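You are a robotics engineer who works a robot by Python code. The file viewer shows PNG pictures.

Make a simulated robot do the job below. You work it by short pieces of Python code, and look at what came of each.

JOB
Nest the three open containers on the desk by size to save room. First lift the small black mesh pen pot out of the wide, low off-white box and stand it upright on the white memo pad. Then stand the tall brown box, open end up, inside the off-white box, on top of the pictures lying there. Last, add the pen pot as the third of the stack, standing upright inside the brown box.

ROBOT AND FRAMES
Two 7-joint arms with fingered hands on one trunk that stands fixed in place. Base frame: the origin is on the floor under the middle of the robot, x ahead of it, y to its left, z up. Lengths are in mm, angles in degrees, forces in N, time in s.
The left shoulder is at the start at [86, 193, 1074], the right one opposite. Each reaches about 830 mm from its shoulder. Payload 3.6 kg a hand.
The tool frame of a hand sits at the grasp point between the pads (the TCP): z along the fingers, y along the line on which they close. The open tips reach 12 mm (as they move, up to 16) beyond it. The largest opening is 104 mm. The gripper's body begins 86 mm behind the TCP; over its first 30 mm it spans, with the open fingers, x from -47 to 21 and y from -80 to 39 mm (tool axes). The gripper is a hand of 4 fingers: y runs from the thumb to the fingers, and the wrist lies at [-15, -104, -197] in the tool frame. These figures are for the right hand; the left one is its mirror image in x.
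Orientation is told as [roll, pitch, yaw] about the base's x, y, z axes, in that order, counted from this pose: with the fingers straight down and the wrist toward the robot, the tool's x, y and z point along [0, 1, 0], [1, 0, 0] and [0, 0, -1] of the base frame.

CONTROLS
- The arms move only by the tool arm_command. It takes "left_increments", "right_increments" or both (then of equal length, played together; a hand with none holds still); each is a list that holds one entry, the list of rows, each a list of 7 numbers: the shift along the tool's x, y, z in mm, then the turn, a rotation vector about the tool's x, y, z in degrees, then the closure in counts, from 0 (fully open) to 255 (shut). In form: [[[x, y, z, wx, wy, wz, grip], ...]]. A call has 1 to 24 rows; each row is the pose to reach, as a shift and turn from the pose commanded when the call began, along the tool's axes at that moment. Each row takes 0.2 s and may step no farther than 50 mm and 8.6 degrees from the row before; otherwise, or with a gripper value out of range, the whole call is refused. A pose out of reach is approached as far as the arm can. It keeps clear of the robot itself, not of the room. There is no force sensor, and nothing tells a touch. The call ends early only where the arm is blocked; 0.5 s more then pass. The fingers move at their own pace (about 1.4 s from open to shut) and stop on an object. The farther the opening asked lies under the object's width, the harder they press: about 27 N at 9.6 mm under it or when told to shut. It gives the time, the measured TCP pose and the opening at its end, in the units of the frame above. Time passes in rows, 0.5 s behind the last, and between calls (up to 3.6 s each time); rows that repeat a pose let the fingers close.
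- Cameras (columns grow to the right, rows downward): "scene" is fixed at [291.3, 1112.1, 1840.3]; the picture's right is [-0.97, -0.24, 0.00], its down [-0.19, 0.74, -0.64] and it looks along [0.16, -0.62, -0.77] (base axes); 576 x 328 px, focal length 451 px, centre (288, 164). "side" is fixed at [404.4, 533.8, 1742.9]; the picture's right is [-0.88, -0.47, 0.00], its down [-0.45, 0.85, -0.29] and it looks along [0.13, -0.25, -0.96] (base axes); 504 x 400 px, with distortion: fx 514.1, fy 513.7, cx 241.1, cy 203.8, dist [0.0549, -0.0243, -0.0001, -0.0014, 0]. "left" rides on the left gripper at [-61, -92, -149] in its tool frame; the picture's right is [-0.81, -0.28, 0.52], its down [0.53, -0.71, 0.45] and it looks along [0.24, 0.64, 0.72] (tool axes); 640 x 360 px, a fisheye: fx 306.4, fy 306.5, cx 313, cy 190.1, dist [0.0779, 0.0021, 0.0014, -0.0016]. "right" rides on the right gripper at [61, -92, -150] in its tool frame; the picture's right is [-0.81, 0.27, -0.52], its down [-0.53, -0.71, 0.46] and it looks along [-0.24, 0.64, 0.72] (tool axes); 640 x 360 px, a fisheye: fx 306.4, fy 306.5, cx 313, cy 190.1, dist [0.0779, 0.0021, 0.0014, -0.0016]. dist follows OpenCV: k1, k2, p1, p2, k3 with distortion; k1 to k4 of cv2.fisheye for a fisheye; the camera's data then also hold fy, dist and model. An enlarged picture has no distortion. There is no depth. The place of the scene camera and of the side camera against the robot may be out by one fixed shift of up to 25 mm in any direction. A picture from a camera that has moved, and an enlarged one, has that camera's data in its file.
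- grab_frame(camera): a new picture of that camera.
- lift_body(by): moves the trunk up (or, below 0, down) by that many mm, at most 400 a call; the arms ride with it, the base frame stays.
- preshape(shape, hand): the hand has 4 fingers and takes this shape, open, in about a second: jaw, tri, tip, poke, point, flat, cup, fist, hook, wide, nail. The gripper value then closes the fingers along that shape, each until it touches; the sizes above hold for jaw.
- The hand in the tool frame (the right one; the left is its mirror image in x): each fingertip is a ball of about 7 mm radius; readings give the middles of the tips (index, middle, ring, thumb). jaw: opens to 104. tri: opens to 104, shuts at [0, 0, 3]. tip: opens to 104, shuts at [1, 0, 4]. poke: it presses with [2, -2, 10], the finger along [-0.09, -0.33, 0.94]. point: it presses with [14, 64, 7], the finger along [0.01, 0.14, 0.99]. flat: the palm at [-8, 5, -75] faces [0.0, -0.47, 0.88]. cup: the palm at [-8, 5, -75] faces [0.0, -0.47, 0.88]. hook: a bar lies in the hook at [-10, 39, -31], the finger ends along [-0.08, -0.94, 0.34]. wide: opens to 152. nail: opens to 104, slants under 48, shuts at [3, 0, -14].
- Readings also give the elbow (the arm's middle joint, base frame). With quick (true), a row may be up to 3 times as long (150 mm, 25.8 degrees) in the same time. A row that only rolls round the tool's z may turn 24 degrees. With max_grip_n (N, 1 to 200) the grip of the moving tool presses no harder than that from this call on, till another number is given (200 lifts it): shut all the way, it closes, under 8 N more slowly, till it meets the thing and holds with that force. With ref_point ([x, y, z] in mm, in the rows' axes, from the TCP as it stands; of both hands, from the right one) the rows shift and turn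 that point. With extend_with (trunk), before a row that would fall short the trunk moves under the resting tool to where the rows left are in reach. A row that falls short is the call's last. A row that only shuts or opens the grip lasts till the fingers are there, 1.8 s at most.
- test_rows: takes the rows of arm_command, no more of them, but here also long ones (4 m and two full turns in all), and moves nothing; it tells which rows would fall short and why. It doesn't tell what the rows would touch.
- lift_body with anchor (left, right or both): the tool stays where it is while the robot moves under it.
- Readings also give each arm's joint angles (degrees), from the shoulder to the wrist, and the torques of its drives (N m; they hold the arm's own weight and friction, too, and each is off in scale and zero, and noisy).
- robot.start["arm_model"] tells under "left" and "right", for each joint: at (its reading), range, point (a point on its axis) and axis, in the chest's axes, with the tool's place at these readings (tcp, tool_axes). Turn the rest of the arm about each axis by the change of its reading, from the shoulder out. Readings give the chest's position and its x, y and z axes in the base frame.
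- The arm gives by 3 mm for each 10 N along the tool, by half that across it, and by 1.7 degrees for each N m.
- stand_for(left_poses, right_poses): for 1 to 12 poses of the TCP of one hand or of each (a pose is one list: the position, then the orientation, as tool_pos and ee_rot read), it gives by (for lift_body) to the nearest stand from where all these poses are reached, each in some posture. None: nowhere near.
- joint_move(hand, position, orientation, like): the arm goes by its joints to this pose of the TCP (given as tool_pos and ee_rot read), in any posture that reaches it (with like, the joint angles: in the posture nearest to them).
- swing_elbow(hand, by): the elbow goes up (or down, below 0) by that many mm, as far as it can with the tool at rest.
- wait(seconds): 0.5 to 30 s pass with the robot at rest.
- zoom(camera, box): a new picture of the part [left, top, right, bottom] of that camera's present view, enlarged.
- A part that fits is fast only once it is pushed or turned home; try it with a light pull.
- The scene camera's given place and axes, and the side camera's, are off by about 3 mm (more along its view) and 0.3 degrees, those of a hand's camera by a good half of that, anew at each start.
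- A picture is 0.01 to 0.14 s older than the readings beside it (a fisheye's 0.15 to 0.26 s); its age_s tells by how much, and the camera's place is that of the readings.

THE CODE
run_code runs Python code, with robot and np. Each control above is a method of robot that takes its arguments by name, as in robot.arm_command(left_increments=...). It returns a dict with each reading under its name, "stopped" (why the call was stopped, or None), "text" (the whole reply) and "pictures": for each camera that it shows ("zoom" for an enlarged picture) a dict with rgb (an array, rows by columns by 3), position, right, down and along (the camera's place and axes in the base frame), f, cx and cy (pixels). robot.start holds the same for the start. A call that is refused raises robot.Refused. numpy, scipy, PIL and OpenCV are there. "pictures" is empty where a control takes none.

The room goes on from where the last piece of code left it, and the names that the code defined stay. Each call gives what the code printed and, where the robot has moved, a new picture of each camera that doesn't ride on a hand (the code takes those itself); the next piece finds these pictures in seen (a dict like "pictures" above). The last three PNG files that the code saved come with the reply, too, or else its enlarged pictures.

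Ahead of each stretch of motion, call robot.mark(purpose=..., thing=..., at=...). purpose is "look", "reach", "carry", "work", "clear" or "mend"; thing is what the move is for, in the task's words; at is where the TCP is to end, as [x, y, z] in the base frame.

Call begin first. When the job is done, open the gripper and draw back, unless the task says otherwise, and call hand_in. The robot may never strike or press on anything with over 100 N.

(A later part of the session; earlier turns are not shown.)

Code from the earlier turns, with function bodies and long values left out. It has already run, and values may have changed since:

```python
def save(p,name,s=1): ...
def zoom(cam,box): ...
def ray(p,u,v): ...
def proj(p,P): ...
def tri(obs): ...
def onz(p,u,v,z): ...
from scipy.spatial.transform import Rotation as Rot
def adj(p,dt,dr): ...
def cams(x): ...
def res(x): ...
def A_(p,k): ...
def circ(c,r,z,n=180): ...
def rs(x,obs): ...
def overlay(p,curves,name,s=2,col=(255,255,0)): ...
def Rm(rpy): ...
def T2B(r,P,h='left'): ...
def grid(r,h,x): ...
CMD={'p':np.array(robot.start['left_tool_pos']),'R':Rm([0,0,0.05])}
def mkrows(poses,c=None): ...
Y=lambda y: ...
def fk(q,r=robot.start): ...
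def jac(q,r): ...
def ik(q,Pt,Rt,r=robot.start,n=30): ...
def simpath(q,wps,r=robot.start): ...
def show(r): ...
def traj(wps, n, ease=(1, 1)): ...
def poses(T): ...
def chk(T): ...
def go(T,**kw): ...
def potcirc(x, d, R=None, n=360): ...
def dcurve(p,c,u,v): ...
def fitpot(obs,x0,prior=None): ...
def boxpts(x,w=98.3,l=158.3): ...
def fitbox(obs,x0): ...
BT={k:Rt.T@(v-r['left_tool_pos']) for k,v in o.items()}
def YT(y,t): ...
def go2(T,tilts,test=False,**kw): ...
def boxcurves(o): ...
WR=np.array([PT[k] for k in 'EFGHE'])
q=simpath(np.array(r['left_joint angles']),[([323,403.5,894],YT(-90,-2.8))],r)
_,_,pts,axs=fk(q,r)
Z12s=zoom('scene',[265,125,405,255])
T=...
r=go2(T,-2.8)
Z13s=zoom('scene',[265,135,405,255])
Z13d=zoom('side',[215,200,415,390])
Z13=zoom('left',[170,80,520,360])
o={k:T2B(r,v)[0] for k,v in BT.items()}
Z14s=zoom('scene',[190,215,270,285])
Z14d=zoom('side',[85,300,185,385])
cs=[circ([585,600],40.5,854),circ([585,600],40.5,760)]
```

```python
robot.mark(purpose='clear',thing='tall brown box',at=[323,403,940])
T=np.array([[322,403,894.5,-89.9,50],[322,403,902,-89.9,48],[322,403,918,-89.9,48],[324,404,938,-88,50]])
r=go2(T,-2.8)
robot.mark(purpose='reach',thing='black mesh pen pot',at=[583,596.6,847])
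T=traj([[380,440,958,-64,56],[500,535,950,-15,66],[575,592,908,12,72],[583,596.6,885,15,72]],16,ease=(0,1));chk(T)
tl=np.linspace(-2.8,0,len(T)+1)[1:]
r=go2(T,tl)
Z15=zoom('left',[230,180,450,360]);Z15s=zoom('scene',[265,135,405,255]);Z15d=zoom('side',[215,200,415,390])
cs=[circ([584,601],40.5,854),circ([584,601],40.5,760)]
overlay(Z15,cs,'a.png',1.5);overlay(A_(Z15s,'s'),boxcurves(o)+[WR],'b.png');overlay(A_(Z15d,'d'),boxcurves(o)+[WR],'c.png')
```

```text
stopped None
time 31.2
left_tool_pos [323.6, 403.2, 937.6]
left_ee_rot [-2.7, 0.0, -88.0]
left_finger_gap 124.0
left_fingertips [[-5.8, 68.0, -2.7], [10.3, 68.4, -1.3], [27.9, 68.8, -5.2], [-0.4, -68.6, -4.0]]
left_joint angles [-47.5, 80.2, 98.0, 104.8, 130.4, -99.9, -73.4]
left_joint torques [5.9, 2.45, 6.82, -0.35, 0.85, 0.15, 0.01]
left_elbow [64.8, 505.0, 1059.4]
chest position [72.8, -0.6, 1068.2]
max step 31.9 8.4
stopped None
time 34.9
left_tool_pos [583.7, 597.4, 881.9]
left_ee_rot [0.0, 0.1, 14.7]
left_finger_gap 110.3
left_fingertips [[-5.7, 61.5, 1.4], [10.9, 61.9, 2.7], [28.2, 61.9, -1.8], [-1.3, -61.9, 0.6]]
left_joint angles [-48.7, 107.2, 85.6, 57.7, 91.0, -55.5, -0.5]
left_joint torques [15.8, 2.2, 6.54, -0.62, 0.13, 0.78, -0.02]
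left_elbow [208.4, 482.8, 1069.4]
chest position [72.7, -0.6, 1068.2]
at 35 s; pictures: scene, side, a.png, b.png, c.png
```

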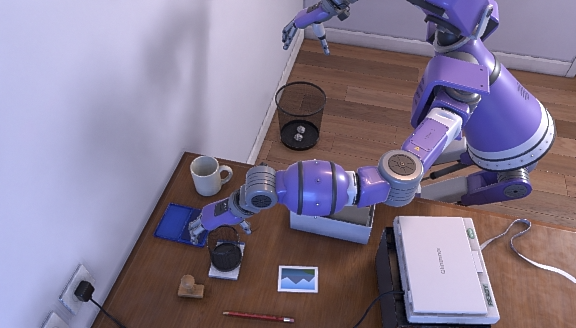

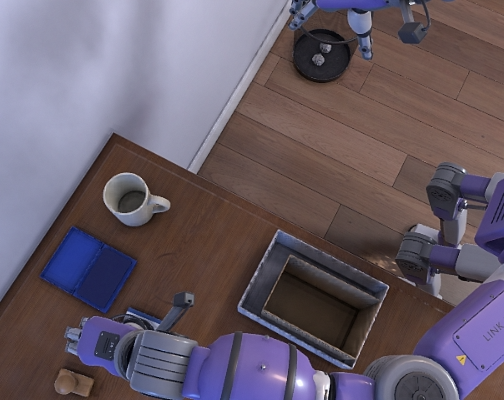

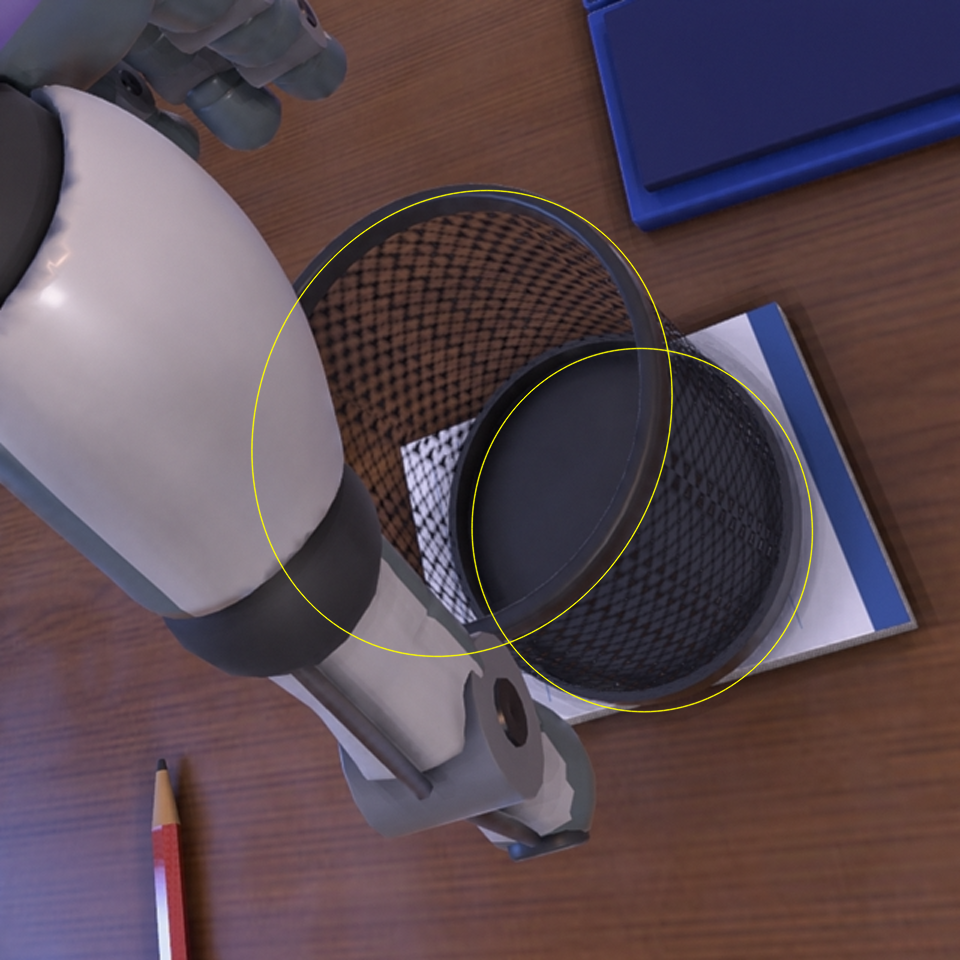

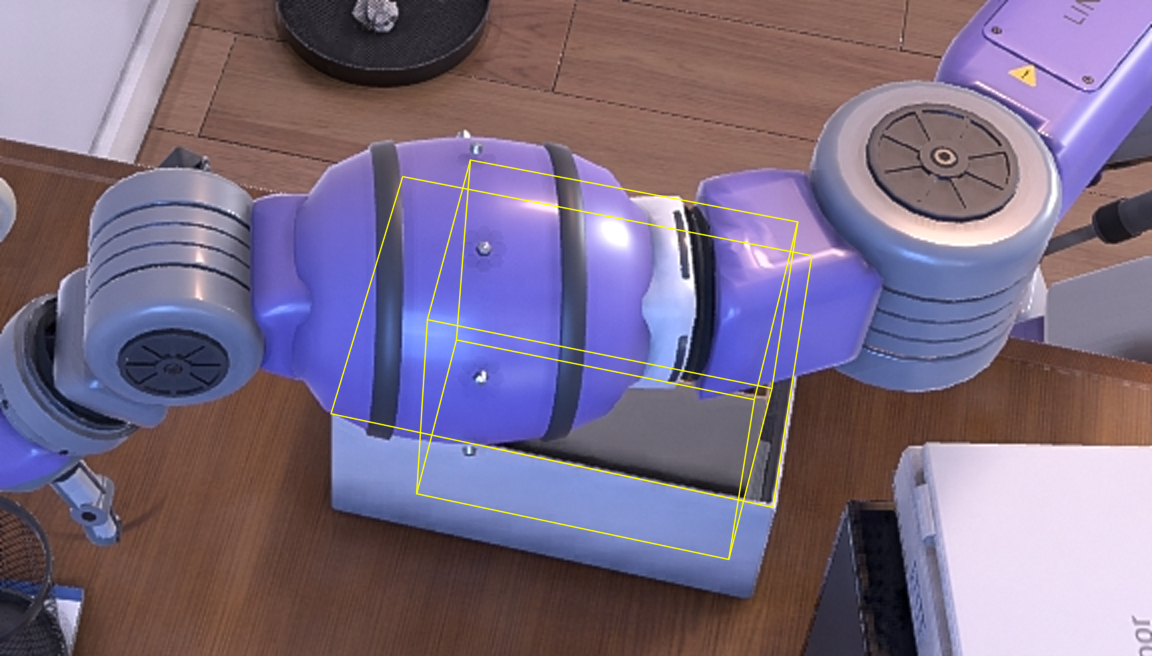

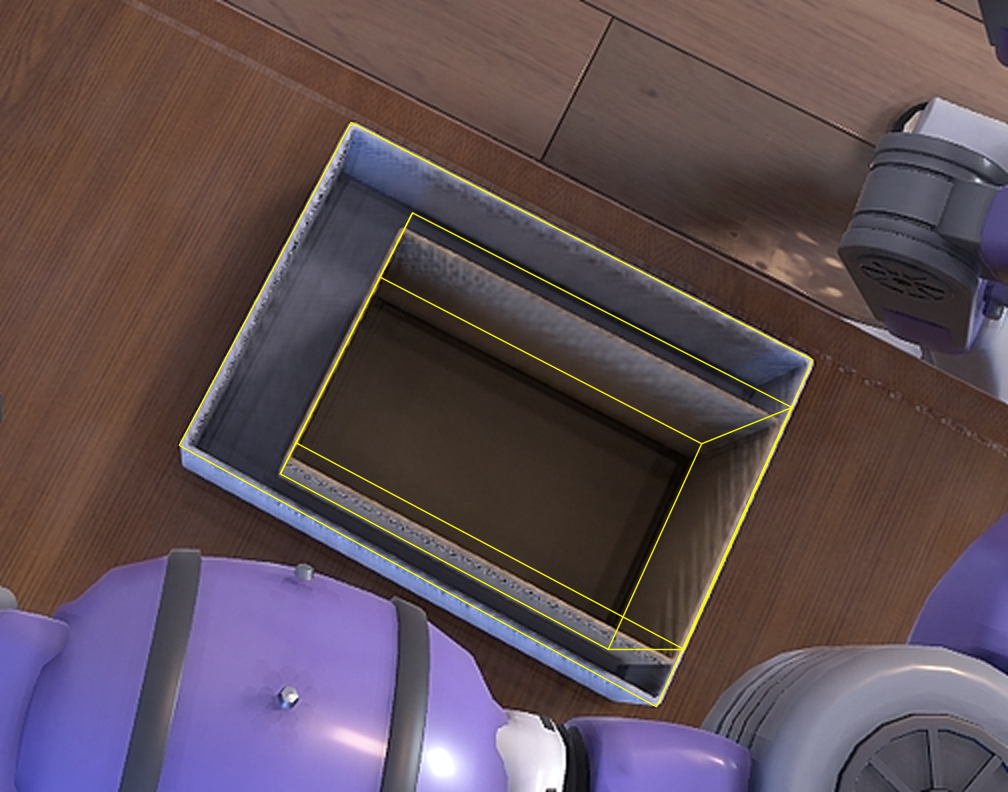

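```python
Z16d=zoom('side',[255,245,390,365]);Z16s=zoom('scene',[325,185,395,245])
save(Z16d,'a.png',2.5);save(Z16s,'b.png',2)
```

```text
at 35 s; pictures: a.png, b.png
```

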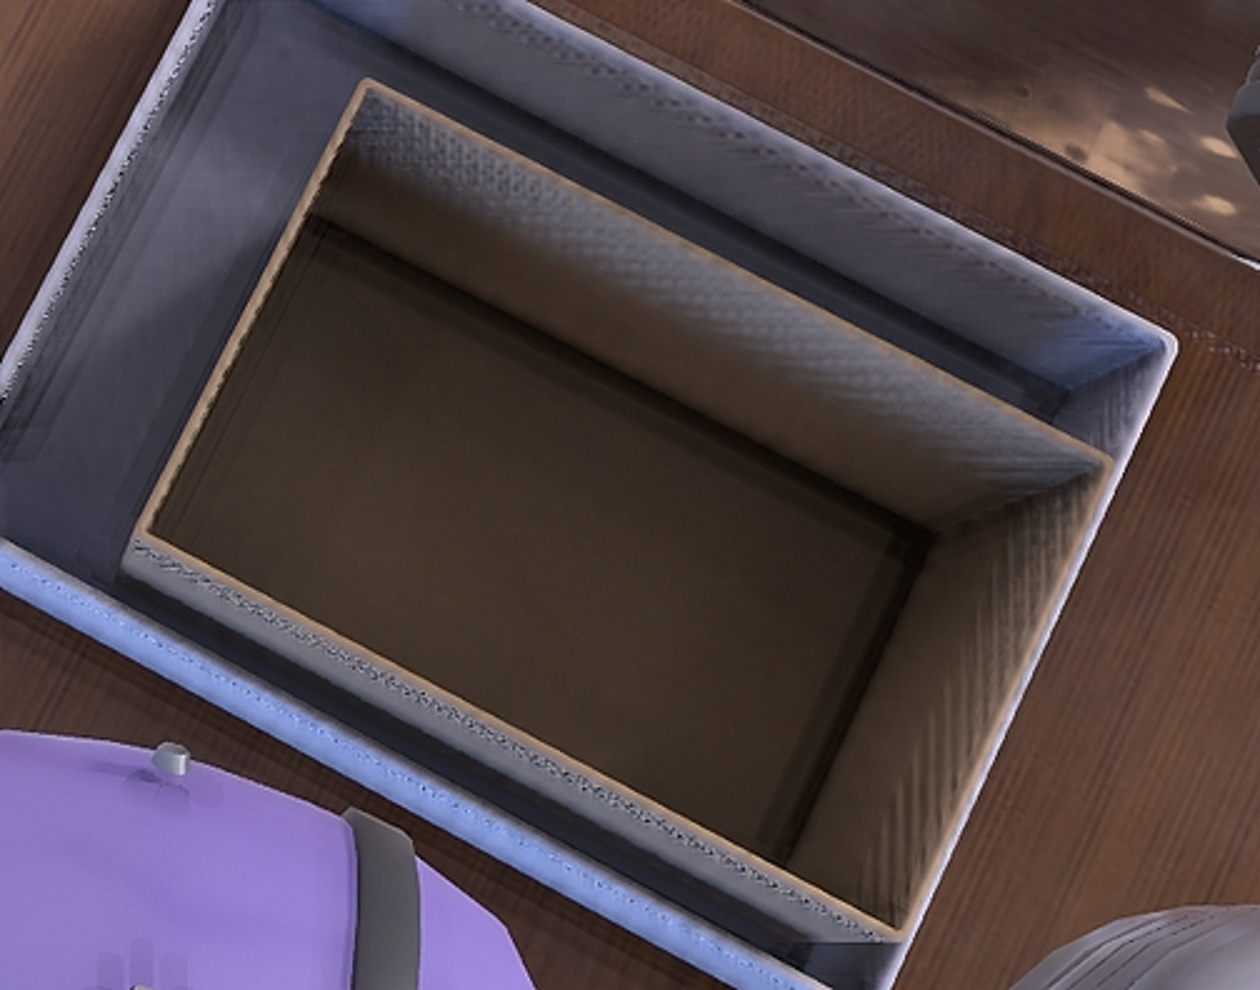

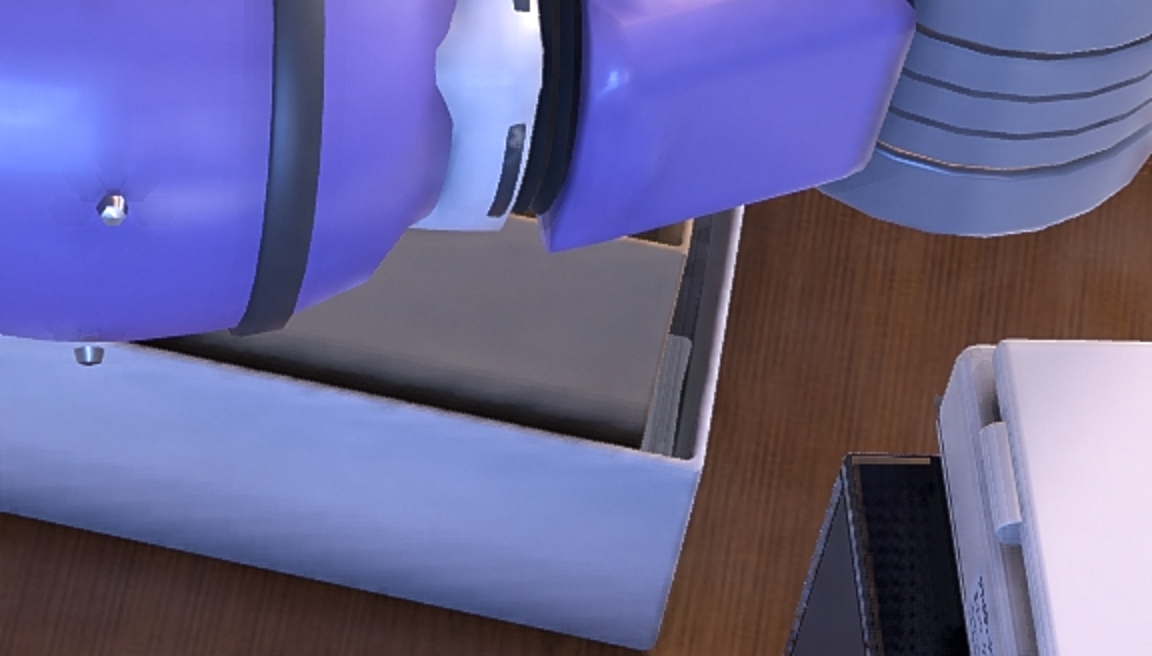

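```python
d_,s_=A_(Z16d,'d'),A_(Z16s,'s')
xb2=fitbox([(d_,2.5,'D',364,76),(d_,2.5,'A',1115,460),(d_,2.5,'B',902,942),(d_,2.5,'C',135,535),(d_,2.5,'C0',119,571),(s_,2,'B',686,251)],np.array([326,406,904,0,0,-90,149.]))
o2=boxpts(xb2)
for k in o2:print(k,o2[k])
print('inner',[onz(d_,u/2.5,v/2.5,xb2[2]) for u,v in[(369,90),(1101,465),(896,928),(150,531)]])
print('inner floor corner',onz(d_,928/2.5,530/2.5,757))
```

```text
box [327.5 407.8 905.9  -1.8  -1.6 -89.4 148.9] [-0.3 -0.3  1.6 -0.4  0.2 -0.1 -1.  -0.  -0.2  0.3 -0.3  0.8 -0.1]
A [248.9 357.9 908. ]
A0 [248.6 352.3 759.2]
B [247.9 456.1 904.3]
B0 [247.5 450.5 755.5]
C [406.2 457.8 903.9]
C0 [405.8 452.2 755.1]
D [407.2 359.6 907.6]
D0 [406.9 354.  758.8]
inner [array([404.9, 361.3, 905.9]), array([251.1, 360.1, 905.9]), array([250.3, 454.7, 905.9]), array([403.6, 455.8, 905.9])]
inner floor corner [251.5 359.2 757. ]
at 35 s; pictures: none, as the robot has not moved
```

```python
T=traj([[583.3,596.8,848,15,82]],4);T=np.vstack([T,T[-1]]);T[-1,4]=255
r=go2(T,0,max_grip_n=10)
Z17=zoom('left',[230,150,450,360]);save(Z17,'c.png',1.2)
if 72<r['left_finger_gap']<90:
    robot.mark(purpose='carry',thing='black mesh pen pot',at=[326,404,848])
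    T=traj([[583.3,596.8,885,15,255],[560,578,960,12,255]],7,ease=(1,1));chk(T);r=go2(T,0)
    Z18=zoom('left',[230,150,450,360]);Z18s=zoom('scene',[165,160,285,285])
    save(Z18,'a.png',1.5);save(Z18s,'b.png',2)
```

```text
stopped None
time 37.3
left_tool_pos [582.9, 595.4, 844.3]
left_ee_rot [0.0, 0.1, 14.7]
left_finger_gap 80.0
left_fingertips [[-6.4, 40.1, 4.1], [11.0, 42.0, 4.0], [26.3, 44.9, -0.4], [-1.3, -54.9, 3.1]]
left_joint angles [-53.6, 107.2, 82.8, 58.2, 93.4, -48.7, -0.1]
left_joint torques [16.34, 1.16, 6.72, -0.75, 0.04, 0.64, 0.04]
left_elbow [206.8, 478.9, 1061.5]
chest position [72.2, -0.4, 1075.1]
max step 21.6 1.0
stopped None
time 39.2
left_tool_pos [558.8, 578.3, 957.7]
left_ee_rot [0.1, -0.4, 12.2]
left_finger_gap 73.8
left_fingertips [[-6.5, 34.6, 3.9], [10.5, 37.7, 3.7], [26.6, 33.1, 0.2], [0.1, -51.0, 3.2]]
left_joint angles [-36.7, 103.1, 84.3, 66.5, 87.8, -65.8, 1.5]
left_joint torques [15.8, 5.82, 7.7, -0.29, 0.14, 0.71, -0.02]
left_elbow [182.2, 490.4, 1091.6]
chest position [72.2, -0.3, 1075.1]
at 39 s; pictures: scene, side, c.png, a.png, b.png
```

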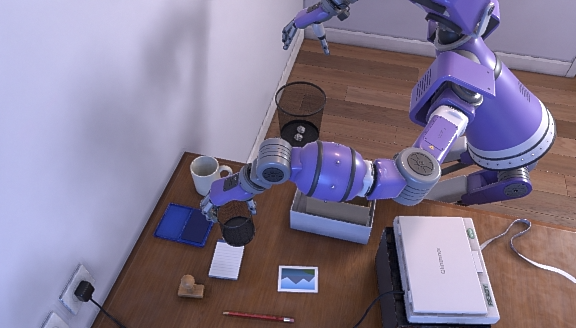

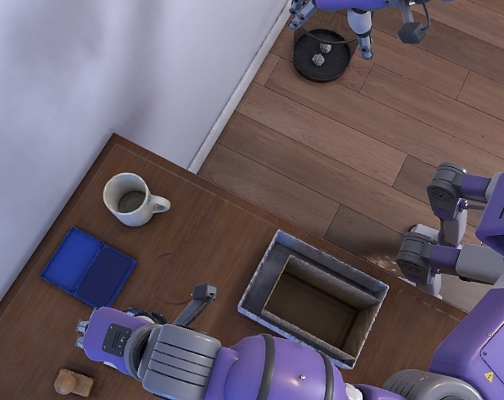

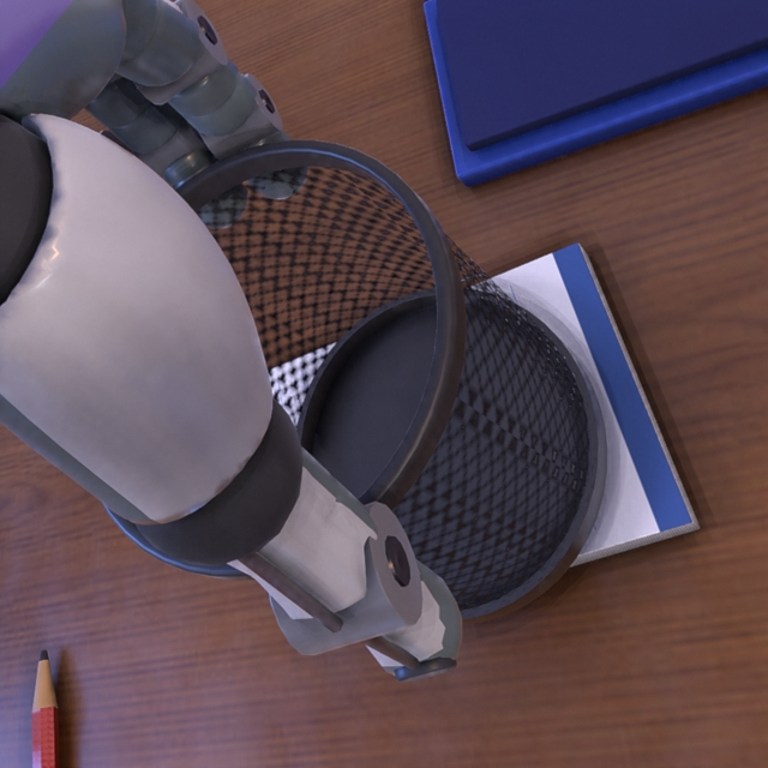

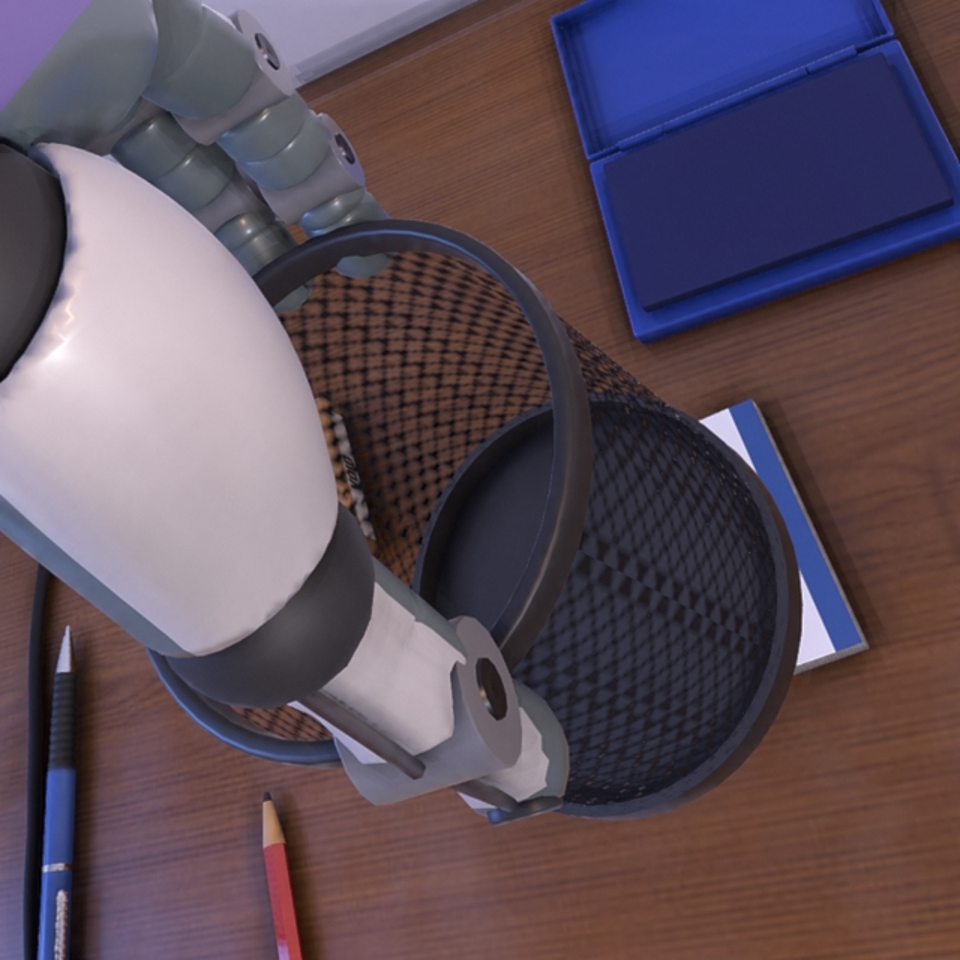

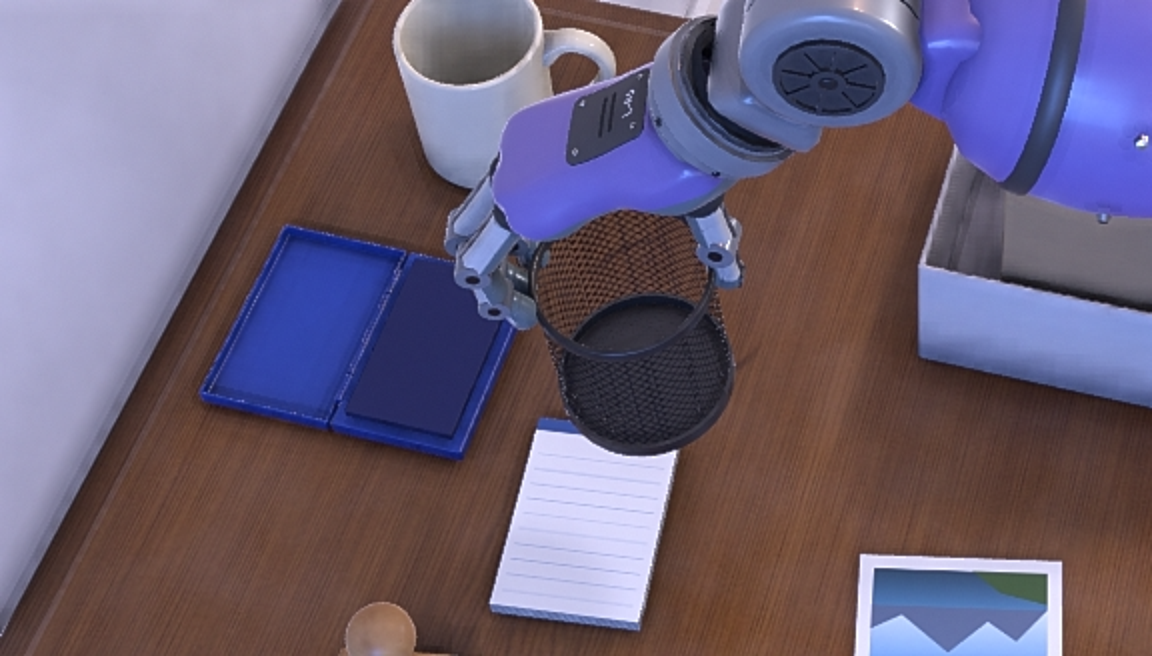

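```python
ps=A_(Z18s,'s')
obs=[(ps,2,'b',[(645,456),(595,440),(705,430),(735,375)]),(ps,2,'tl',[(620,363),(565,347),(680,339)]),(ps,2,'t',[(531,280),(538,250)]),
(Z18,1.5,'t',[(400,219),(480,242),(320,234),(260,270),(150,655),(200,730),(270,761),(330,768)]),(Z18,1.5,'tl',[(594,440),(578,560),(530,655)]),(Z18,1.5,'b',[(802,600),(780,710),(700,795),(610,821)])]
xp=fitpot(obs,np.array([550,580,965,0,0,94.3,40.5]),prior=(94.3,40.5))
cs=[potcirc(xp,0),potcirc(xp,xp[5])]
overlay(ps,cs,'a.png');overlay(Z18,cs,'b.png',1.5)
Rt=Rm(r['left_ee_rot']);PTt=Rt.T@(xp[:3]-r['left_tool_pos']);PTb=Rt.T@(cs[1][:-1].mean(0)-r['left_tool_pos']);print('top in tool',PTt,'bottom in tool',PTb)
```

```text
pot [549.5 584.7 964.   -3.6   0.7  94.3  40.7] res [-0.9  1.1  0.2 -0.4 -1.8 -0.5 -0.2  1.4  1.6 -0.3  0.5 -1.  -0.7  0.8
 -1.2  1.9 -0.6  0.3 -0.5 -0.3  0.1 -0.4  0.8 -0.9 -0.   0.7 -0.2  0. ]
top in tool [ 8.2 -7.7 -6.4] bottom in tool [  2.6 -10.8  87.7]
at 39 s; pictures: a.png, b.png
```

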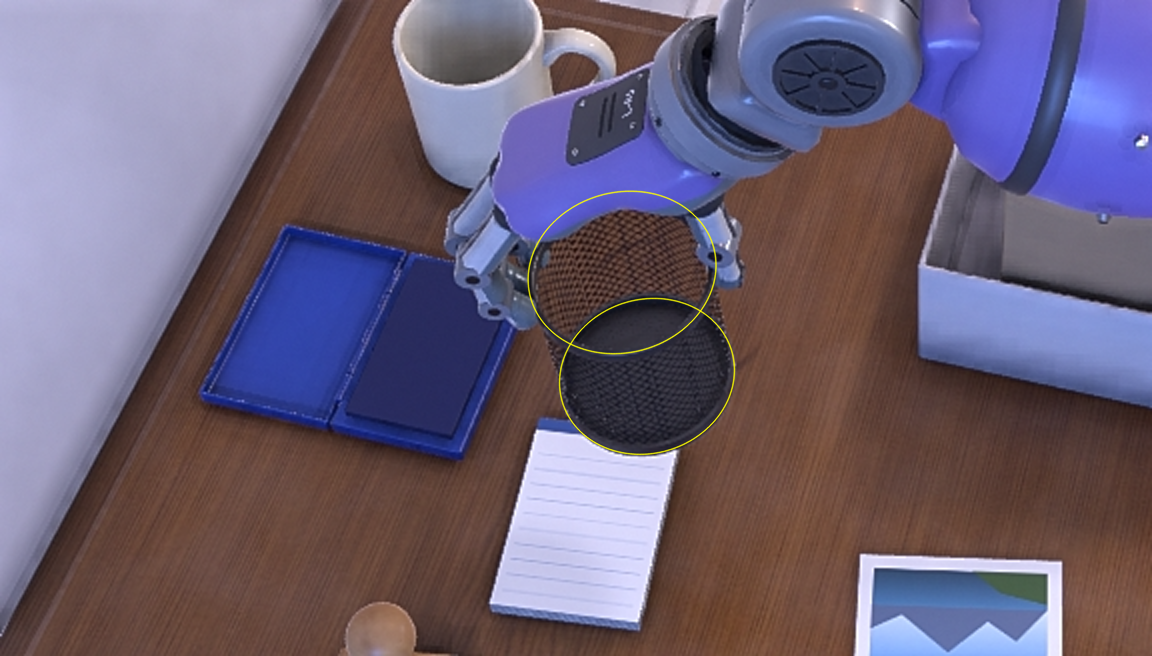

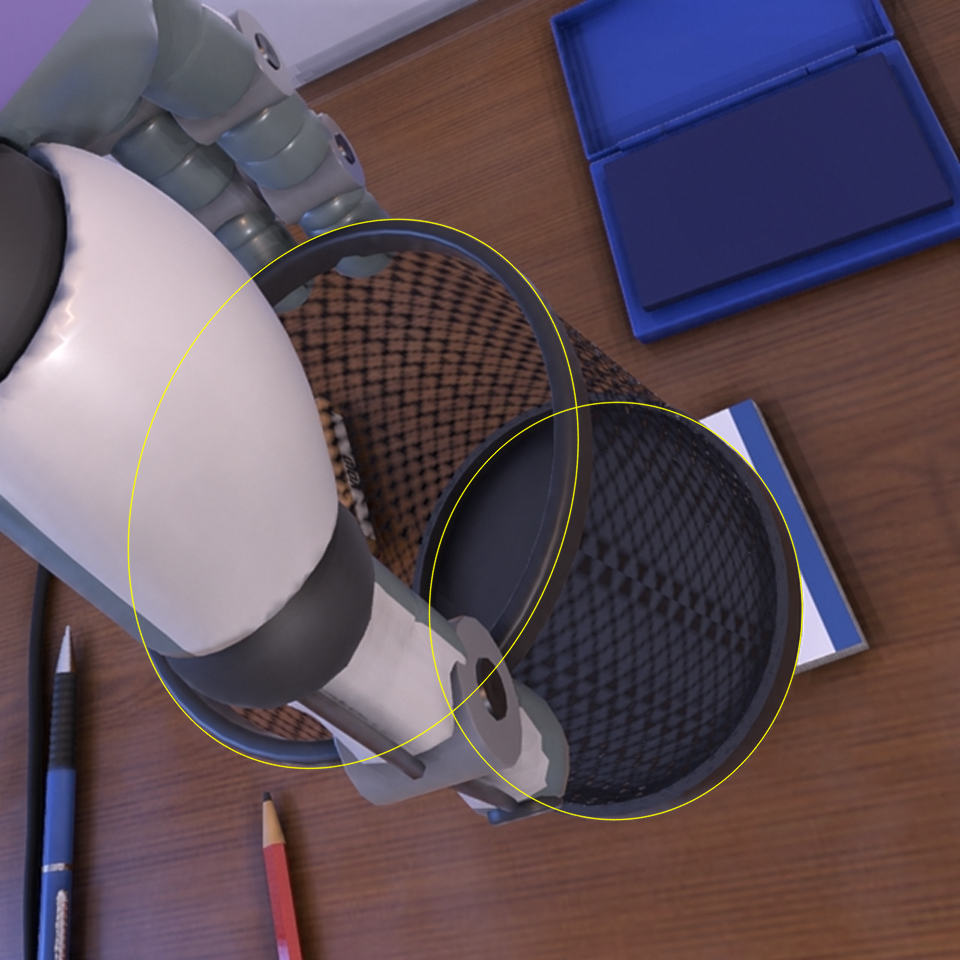

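```python
ax=(PTb-PTt)/np.linalg.norm(PTb-PTt);cr=np.cross(ax,[0,0,1]);FIX=cr/np.linalg.norm(cr)*np.degrees(np.arcsin(np.linalg.norm(cr)));print(FIX)
def YT(y,t):
    t=np.array([0,t,0.]) if np.ndim(t)==0 else np.array(t)
    return Y(y)@Rot.from_rotvec(np.radians(t)).as_matrix()
def go3(T,tilts,test=False,**kw):
    T=np.array(T,float);tilts=np.broadcast_to(tilts,(len(T),3))
    rows=mkrows([(t[:3],YT(t[3],k),t[4]) for t,k in zip(T,tilts)])
    if test: return print(robot.test_rows(left_increments=[rows])['text'])
    r=robot.arm_command(left_increments=[rows],**kw)
    CMD.update(p=T[-1,:3].copy(),R=YT(T[-1,3],tilts[-1]),yaw=T[-1,3],g=T[-1,4],tilt=tilts[-1]);show(r)
    if r['stopped']:print(r['text'])
    return r
Rf=YT(0.5,FIX);print(Rf@PTt,Rf@PTb)
ty=408-(Rf@PTt)[1]
T=traj([[500,530,1005,9,255],[400,452,1020,3.5,255],[335,ty+6,1016,.7,255],[325,ty,1006,.5,255]],12);chk(T);print(T)
tl=np.linspace(0,1,len(T)+1)[1:,None]*FIX
q=simpath(np.array(r['left_joint angles']),[(t[:3],YT(t[3],k)) for t,k in list(zip(T,tl))[1::2]]+[([325,ty,z],Rf) for z in(950,900,846)],r)
go3(np.vstack([T,[[325,ty,z,.5,255] for z in (970,930,890,846)]]),np.vstack([tl,[FIX]*4]),test=True)
```

```text
[-1.9  3.4  0. ]
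[-8.   7.8  6.6] [ -8.    7.8 -87.7]
max step 34.4 1.5
[[ 553.4  572.7  966.9   11.7  255. ]
 [ 539.6  561.5  980.4   11.   255. ]
 [ 517.7  544.1  997.1    9.9  255. ]
 [ 494.4  525.5 1006.5    8.7  255. ]
 [ 469.6  505.8 1012.3    7.3  255. ]
 [ 443.7  485.4 1016.8    5.8  255. ]
 [ 417.3  465.  1019.5    4.4  255. ]
 [ 390.8  445.2 1019.9    3.1  255. ]
 [ 362.9  425.1 1018.9    1.7  255. ]
 [ 341.9  410.7 1017.     0.9  255. ]
 [ 329.9  403.1 1012.3    0.6  255. ]
 [ 325.   400.2 1006.     0.5  255. ]]
[539.6 561.5 980.4] [-33.4  99.4  85.6  74.7  85.3 -70.3   4.7] elbow [ 163.3  495.4 1091.3]
[ 494.4  525.5 1006.5] [-28.9  92.1  88.6  90.3  83.2 -78.1  10. ] elbow [ 125.3  503.1 1081.1]
[ 443.7  485.4 1016.8] [-26.   84.6  91.7 105.5  84.1 -84.2  14.3] elbow [  88.   505.7 1064.4]
[ 390.8  445.2 1019.9] [-23.4  77.6  95.2 119.4  87.2 -89.6  18.1] elbow [  54.4  503.3 1045.5]
[ 341.9  410.7 1017. ] [-20.9  71.3  98.9 130.9  91.7 -94.   21.2] elbow [  26.   497.1 1026.3]
[ 325.   400.2 1006. ] [-20.4  67.7  99.2 135.8  92.3 -94.   21.9] elbow [  10.5  491.9 1015. ]
[325.  400.2 950. ] [-23.   60.1  90.3 140.7  85.  -85.1  19.4] elbow [-21.8 477.2 994.2]
[325.  400.2 900. ] [-25.5  54.6  80.9 143.   76.9 -76.9  17.4] elbow [-45.4 463.4 981.4]
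[325.  400.2 846. ] [-27.5  50.6  69.4 143.1  66.9 -68.1  16. ] elbow [-63.  450.8 972.2]
every row is in reach
left fingertips at the last pose, as now bent (base frame): [[359.0, 395.0, 842.0], [363.0, 412.0, 843.0], [358.0, 428.0, 848.0], [274.0, 401.0, 840.0]]
at 39 s; pictures: scene, side
```

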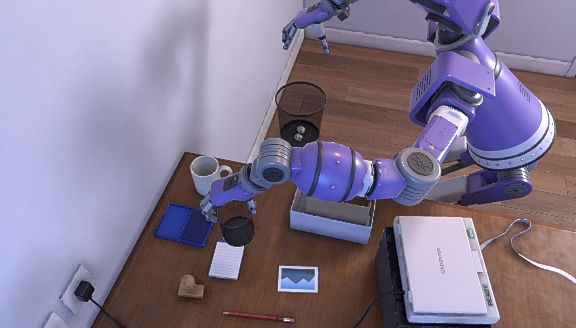

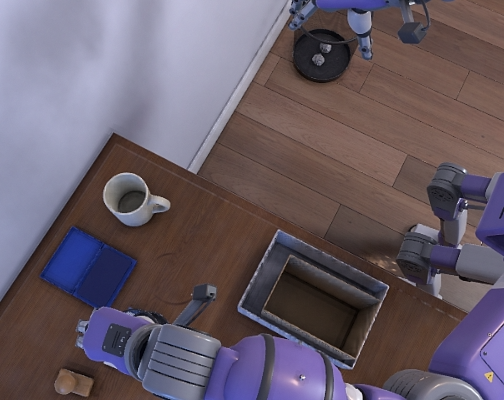

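```python
def selfmove(q,dq1,r):
    P,R,_,_=fk(q,r);q=q.copy();n=20
    for _ in range(n):
        J=jac(q,r)[0];nv=np.linalg.svd(J)[2][-1];q=ik(q+nv/nv[0]*dq1/n,P,R,r)
    return q
qn=np.array(r['left_joint angles'])
wp=[(t[:3],YT(t[3],k)) for t,k in list(zip(T,tl))[3::4]]+[([325,ty,z],Rf) for z in(950,900,846)]
for dq in(-10,-20):
    q=selfmove(qn,dq,r);print(dq,q,fk(q,r)[2][3]);simpath(q,wp,r)
r2=dict(r);r2['chest position']=list(np.array(r['chest position'])+[0,0,60]);print('trunk+60');q=simpath(qn,wp,r2)
print(r['chest axes'],r['trunk travel left (down, up)'],r['right_tool_pos'])
```

```text
-10 [-46.7 103.1  97.7  66.5  84.3 -68.2   1.3] [ 186.   489.6 1082.4]
[ 494.4  525.5 1006.5] [-41.2  92.1 101.3  90.3  82.8 -78.6   9.9] elbow [ 126.2  503.1 1079.1]
[ 390.8  445.2 1019.9] [-36.7  77.  106.2 119.4  88.8 -86.5  18.2] elbow [  45.5  502.7 1057.8]
[ 325.   400.2 1006. ] [-33.7  66.4 108.8 135.8  94.1 -88.3  21.6] elbow [  -7.6  489.3 1035.6]
[325.  400.2 950. ] [-35.8  59.6  98.4 140.7  86.8 -78.2  19.9] elbow [ -38.4  476.  1023.3]
[325.  400.2 900. ] [-38.   55.3  87.9 143.   78.2 -69.4  19.1] elbow [ -57.6  465.5 1016.9]
[325.  400.2 846. ] [-39.8  53.   75.6 143.1  67.3 -60.2  19.7] elbow [ -68.5  458.6 1012.7]
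-20 [-56.7 103.7 111.3  66.5  80.7 -70.8   1. ] [ 189.3  489.  1071.9]
[ 494.4  525.5 1006.5] [-53.4  92.3 114.   90.3  82.3 -79.1   9.8] elbow [ 127.3  503.1 1076.9]
[ 390.8  445.2 1019.9] [-49.9  75.8 116.9 119.4  90.6 -82.9  18.3] elbow [  36.3  501.2 1072. ]
[ 325.   400.2 1006. ] [-46.4  64.1 117.5 135.8  96.1 -82.2  21. ] elbow [ -25.2  484.3 1059.4]
[325.  400.2 950. ] [-47.8  58.2 105.8 140.7  88.5 -71.5  20.2] elbow [ -51.7  472.4 1053.3]
[325.  400.2 900. ] [-49.7  55.2  94.6 143.   79.2 -62.5  20.7] elbow [ -65.2  465.1 1050.9]
[325.  400.2 846. ] [-51.3  54.4  81.8 143.1  67.2 -53.4  23.1] elbow [ -68.9  462.8 1048.6]
trunk+60
[ 494.4  525.5 1006.5] [-35.   88.3  84.8  94.4  82.  -68.3  11.7] elbow [ 108.1  505.1 1128. ]
[ 390.8  445.2 1019.9] [-31.3  71.5  91.  124.4  83.  -78.3  18.1] elbow [  23.4  497.5 1095.2]
[ 325.   400.2 1006. ] [-29.9  59.5  93.8 140.9  85.3 -80.9  19.5] elbow [ -32.7  475.9 1068.2]
[325.  400.2 950. ] [-32.4  54.4  82.4 143.2  75.7 -71.3  18.2] elbow [ -55.7  462.7 1058.6]
[325.  400.2 900. ] [-34.1  51.8  71.2 143.   66.  -62.9  18. ] elbow [ -67.6  454.6 1052.9]
[325.  400.2 846. ] [-34.1  50.9  58.4 140.5  55.2 -54.6  19. ] elbow [ -71.4  450.1 1045.4]
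[[0.8222, 0.0, -0.5692], [0.0, 1.0, -0.0001], [0.5692, 0.0001, 0.8222]] [-291.0, 245.0] [499.5, 71.4, 1058.7]
at 39 s; pictures: none, as the robot has not moved
```

```python
robot.mark(purpose='carry',thing='black mesh pen pot',at=[325,400,846])
r=robot.lift_body(by=55);show(r);print(r['text'])
```

```text
stopped None
time 40.5
left_tool_pos [560.4, 578.3, 1013.8]
left_ee_rot [0.1, -0.1, 12.2]
left_finger_gap 73.8
left_fingertips [[-6.5, 34.6, 3.9], [10.5, 37.7, 3.7], [26.6, 33.1, 0.2], [0.1, -51.0, 3.2]]
left_joint angles [-14.4, 108.7, 46.8, 63.5, 102.0, -57.6, -0.2]
left_joint torques [16.84, 11.54, 7.66, -1.57, -0.04, 0.71, 0.07]
left_elbow [183.0, 483.7, 1179.2]
chest position [62.9, 0.0, 1123.1]
time: 40.5
left_tool_pos: [560.4, 578.3, 1013.8]
left_ee_rot: [0.1, -0.1, 12.2]
left_finger_gap: 73.8
left_shape: wide
left_fingertips: [[-6.5, 34.6, 3.9], [10.5, 37.7, 3.7], [26.6, 33.1, 0.2], [0.1, -51.0, 3.2]]
left_joint angles: [-14.4, 108.7, 46.8, 63.5, 102.0, -57.6, -0.2]
left_joint torques: [16.84, 11.54, 7.66, -1.57, -0.04, 0.71, 0.07]
left_elbow: [183.0, 483.7, 1179.2]
right_tool_pos: [499.1, 71.2, 1114.9]
right_ee_rot: [0.1, 0.0, 0.0]
right_finger_gap: 103.8
right_shape: jaw
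right_fingertips: [[5.7, 58.6, 2.8], [-10.7, 58.7, 3.8], [-27.6, 59.6, -0.2], [-0.1, -58.7, 2.5]]
right_joint angles: [145.3, 10.7, -79.5, 95.1, -102.8, 98.9, -97.8]
right_joint torques: [15.32, 1.43, 7.23, -2.91, -0.86, -0.07, 0.02]
right_elbow: [363.1, -223.5, 1242.8]
trunk travel left (down, up): [-346.0, 190.0]
chest position: [62.9, 0.0, 1123.1]
chest axes: [[0.8486, -0.0001, -0.529], [0.0, 1.0, -0.0002], [0.529, 0.0002, 0.8486]]
at 40 s; pictures: scene, side
```

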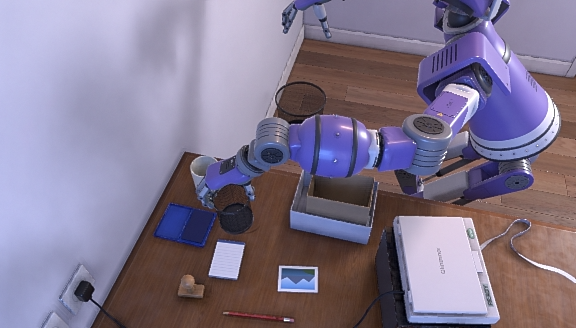

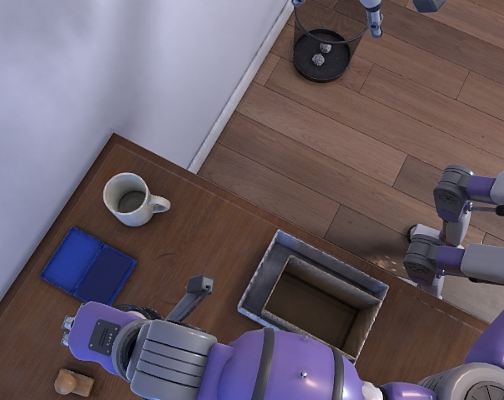

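```python
t=robot.test_rows(left_increments=[[[0,0,0,0,0,0,255]]]);print(t['text'])
print(np.array([560,578,1015])+np.array(r['left_fingertips'])@Y(12).T)
print(T2B(r,r['left_fingertips']))
q=simpath(np.array(r['left_joint angles']),wp,r)
_,_,pts,axs=fk(q,r);print(pts)
Z19s=zoom('scene',[285,160,395,245]);save(Z19s,'a.png',2)
```

```text
every row is in reach
left fingertips at the last pose, as now bent (base frame): [[595.0, 579.0, 1010.0], [595.0, 597.0, 1010.0], [587.0, 611.0, 1014.0], [510.0, 568.0, 1011.0]]
[[ 595.2  578.8 1011.1]
 [ 594.7  596.1 1011.3]
 [ 586.8  610.9 1014.8]
 [ 510.1  567.5 1011.8]]
[[ 595.6  579.3 1009.9]
 [ 595.   596.5 1010.2]
 [ 587.1  611.3 1013.7]
 [ 510.5  567.6 1010.5]]
[ 494.4  525.5 1006.5] [ -0.1  90.6  48.   92.2  82.7 -69.3  11.4] elbow [ 109.5  504.4 1123.1]
[ 390.8  445.2 1019.9] [  5.3  71.3  62.2 122.5  77.8 -92.   16.5] elbow [  58.   496.4 1038.6]
[ 325.   400.2 1006. ] [   5.2   60.1   70.4  139.3   80.6 -101.2   18.6] elbow [ 29.3 476.7 990.3]
[325.  400.2 950. ] [  1.2  51.   64.4 142.   71.8 -95.   13.4] elbow [  0.9 451.7 954.8]
[325.  400.2 900. ] [ -2.1  43.8  57.9 142.3  63.7 -88.4   8.4] elbow [-23.9 426.3 931.3]
[325.  400.2 846. ] [ -4.9  37.2  50.2 140.3  55.5 -80.4   3.2] elbow [-45.9 399.2 913.2]
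[[  79.9  124.6 1112.5]
 [  79.9  192.6 1112.5]
 [  35.2  249.2 1052.9]
 [ -45.9  399.2  913.2]
 [  43.3  417.3  945.6]
 [ 214.1  402.6 1040.4]
 [ 248.7  405.4  997.6]]
at 40 s; pictures: scene, side, a.png
```

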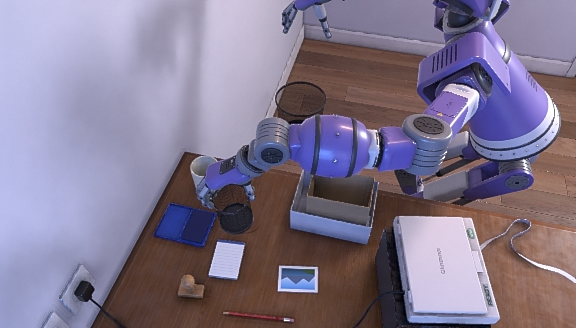

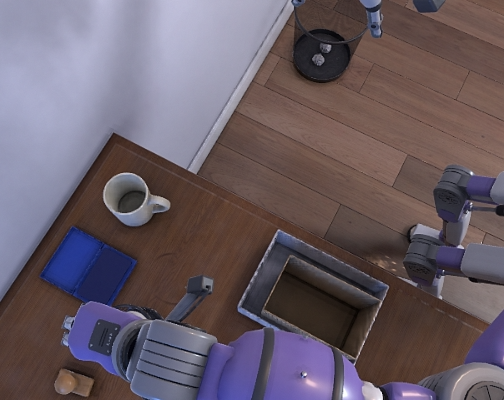

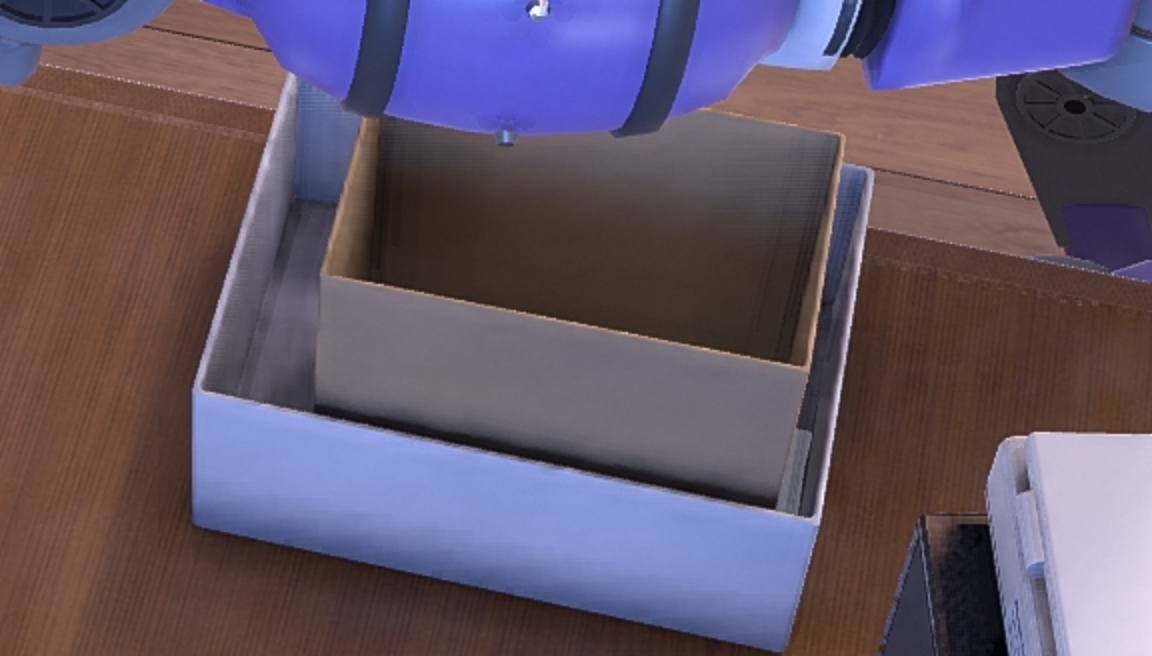

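```python
qn=np.array(r['left_joint angles'])
for dq in(10,-15,-25,-32,-40):
    q=selfmove(qn,dq,r);print(dq,q,fk(q,r)[2][3])
    if dq<-20:simpath(q,wp,r)
s2=A_(Z19s,'s')
xb2=fitbox([(d_,2.5,'D',364,76),(d_,2.5,'A',1115,460),(d_,2.5,'B',902,942),(d_,2.5,'C',135,535),(s2,2,'B',809,371),(s2,2,'A',845,133),(s2,2,'C',320,276)],np.array([326,406,904,0,0,-90,149.]))
o2=boxpts(xb2)
for k in o2:print(k,o2[k])
```

```text
10 [ -4.5 113.4  27.5  63.5 113.1 -51.6  -2.5] [ 181.6  473.7 1206.8]
-15 [-29.5 105.9  70.1  63.5  92.9 -63.2   0.6] [ 182.9  485.2 1157.4]
-25 [-39.5 105.3  84.6  63.5  88.3 -66.2   0.7] [ 185.4  485.9 1145. ]
[ 494.4  525.5 1006.5] [-37.   90.4  85.3  92.2  82.4 -69.6  11.4] elbow [ 109.9  504.4 1121.5]
[ 390.8  445.2 1019.9] [-32.8  74.   91.4 122.5  83.4 -79.9  18.5] elbow [  27.3  500.6 1088.4]
[ 325.   400.2 1006. ] [-31.2  62.5  94.2 139.3  85.9 -82.8  20.8] elbow [ -26.5  482.9 1061. ]
[325.  400.2 950. ] [-34.   57.2  83.6 142.   76.9 -73.2  19.5] elbow [ -51.2  470.5 1050.5]
[325.  400.2 900. ] [-36.1  54.3  72.9 142.3  67.5 -64.7  19.4] elbow [ -64.8  462.3 1045. ]
[325.  400.2 846. ] [-36.9  53.3  60.6 140.3  56.7 -56.   20.5] elbow [ -70.   457.9 1039.1]
-32 [-46.6 105.3  94.5  63.5  85.2 -68.2   0.6] [ 187.6  485.9 1136.7]
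[ 494.4  525.5 1006.5] [-46.1  90.4  94.5  92.2  82.4 -69.7  11.4] elbow [ 110.   504.4 1121.2]
[ 390.8  445.2 1019.9] [-42.6  73.8  99.1 122.5  84.7 -77.   18.8] elbow [  21.3  500.3 1101. ]
[ 325.   400.2 1006. ] [-40.7  62.  100.6 139.3  87.2 -78.   21.1] elbow [ -37.7  481.5 1081.4]
[325.  400.2 950. ] [-43.4  57.5  89.2 142.   77.8 -67.9  20.8] elbow [ -58.6  471.4 1075.7]
[325.  400.2 900. ] [-45.4  55.7  78.1 142.3  67.7 -59.3  21.9] elbow [ -67.4  466.4 1073.2]
[325.  400.2 846. ] [-46.   56.   65.2 140.3  55.8 -50.8  24.9] elbow [ -66.9  466.  1068.6]
-40 [-54.6 105.7 106.   63.5  81.7 -70.5   0.3] [ 190.5  485.5 1127.2]
[ 494.4  525.5 1006.5] [-56.7  90.4 105.1  92.2  82.3 -69.8  11.3] elbow [ 110.2  504.4 1120.8]
[ 390.8  445.2 1019.9] [-53.8  73.  107.8 122.5  86.3 -73.5  19.1] elbow [  14.8  499.2 1116.6]
[ 325.   400.2 1006. ] [-51.6  60.6 107.6 139.3  88.7 -72.3  21.3] elbow [ -49.1  478.2 1106.6]
[325.  400.2 950. ] [-53.9  57.2  95.5 142.   78.7 -62.   22.1] elbow [ -64.4  470.7 1104.7]
[325.  400.2 900. ] [-55.7  56.6  84.1 142.3  67.6 -53.5  24.7] elbow [ -67.5  469.1 1103.5]
[325.  400.2 846. ] [-56.   58.2  70.9 140.3  54.2 -45.7  29.7] elbow [ -60.9  472.2 1097.9]
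box [327.3 407.7 904.5  -0.5  -0.6 -89.4 149. ] [-0.   0.4  0.6  0.1  0.6 -0.2 -0.4 -0.2 -0.5  0.3 -0.4  0.1 -0.1 -0.2
  0. ]
A [248.7 357.7 905. ]
A0 [248.9 356.  756. ]
B [247.7 456.  903.8]
B0 [247.9 454.3 754.9]
C [406.  457.6 904.1]
C0 [406.2 455.9 755.1]
D [407.  359.3 905.2]
D0 [407.2 357.6 756.2]
at 40 s; pictures: none, as the robot has not moved
```

```python
r=robot.swing_elbow(hand='left',by=-42);show(r)
t=robot.test_rows(left_increments=[[[0,0,0,0,0,0,255]]])
tips=np.array(t['left fingertips at the last pose, as now bent (base frame)'])
pc=(tips-np.array(r['left_fingertips'])@Y(12.1).T).mean(0);print('cmd',pc)
CMD.update(p=pc,R=Y(12.1),yaw=12.1)
ty=407.5-(Rf@PTt)[1]
T=traj([[440,486,1020,6,255],[345,414,1017,1.2,255],[325.5,ty,1006,.5,255]],11);chk(T)
tl=np.linspace(0,1,len(T)+1)[1:,None]*FIX
q=simpath(np.array(r['left_joint angles']),wp,r)
if fk(q,r)[2][3][2]>1040:
    r=go3(T,tl)
    Z20=zoom('left',[230,130,520,360]);Z20s=zoom('scene',[280,110,400,240]);Z20d=zoom('side',[235,220,400,380])
    def potnow(r):
        a=T2B(r,PTt)[0];b=T2B(r,PTb)[0];print('pot top',a,'foot',b);return [circ(a,40.6,a[2]),circ(b,40.6,b[2])]
    cs=potnow(r)+[np.array([o2[k] for k in 'ABCDA'])]
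    overlay(Z20,cs,'a.png',2);overlay(A_(Z20s,'s'),cs,'b.png');overlay(A_(Z20d,'d'),cs,'c.png')
```

```text
stopped None
time 42.0
left_tool_pos [560.6, 577.8, 1016.8]
left_ee_rot [0.0, -0.5, 12.3]
left_finger_gap 73.8
left_fingertips [[-6.5, 34.6, 3.9], [10.5, 37.7, 3.7], [27.0, 34.0, -0.2], [0.1, -51.0, 3.2]]
left_joint angles [-34.7, 105.5, 78.4, 63.5, 90.1, -65.0, 0.7]
left_joint torques [14.02, 5.46, 2.73, -0.51, 0.15, 0.39, -0.04]
left_elbow [185.0, 485.5, 1149.5]
chest position [63.1, 0.0, 1122.6]
cmd [ 560.1  578.5 1013.9]
max step 34.8 1.5
[ 494.4  525.5 1006.5] [-30.9  90.4  79.4  92.2  82.5 -69.7  11.4] elbow [ 110.   504.4 1121.2]
[ 390.8  445.2 1019.9] [-26.4  74.   86.5 122.5  82.6 -81.9  18.3] elbow [  31.7  500.6 1080. ]
[ 325.   400.2 1006. ] [-24.9  62.7  90.2 139.3  85.2 -85.9  20.6] elbow [ -18.3  483.2 1047.9]
[325.  400.2 950. ] [-27.9  56.7  80.1 142.1  76.3 -76.7  18.6] elbow [ -44.9  469.1 1033.6]
[325.  400.2 900. ] [-30.   53.1  69.9 142.4  67.3 -68.5  17.7] elbow [ -61.4  458.6 1025.4]
[325.  400.2 846. ] [-31.   51.1  58.  140.4  57.2 -59.9  17.6] elbow [ -70.4  450.9 1017.7]
at 42 s; pictures: scene, side
```

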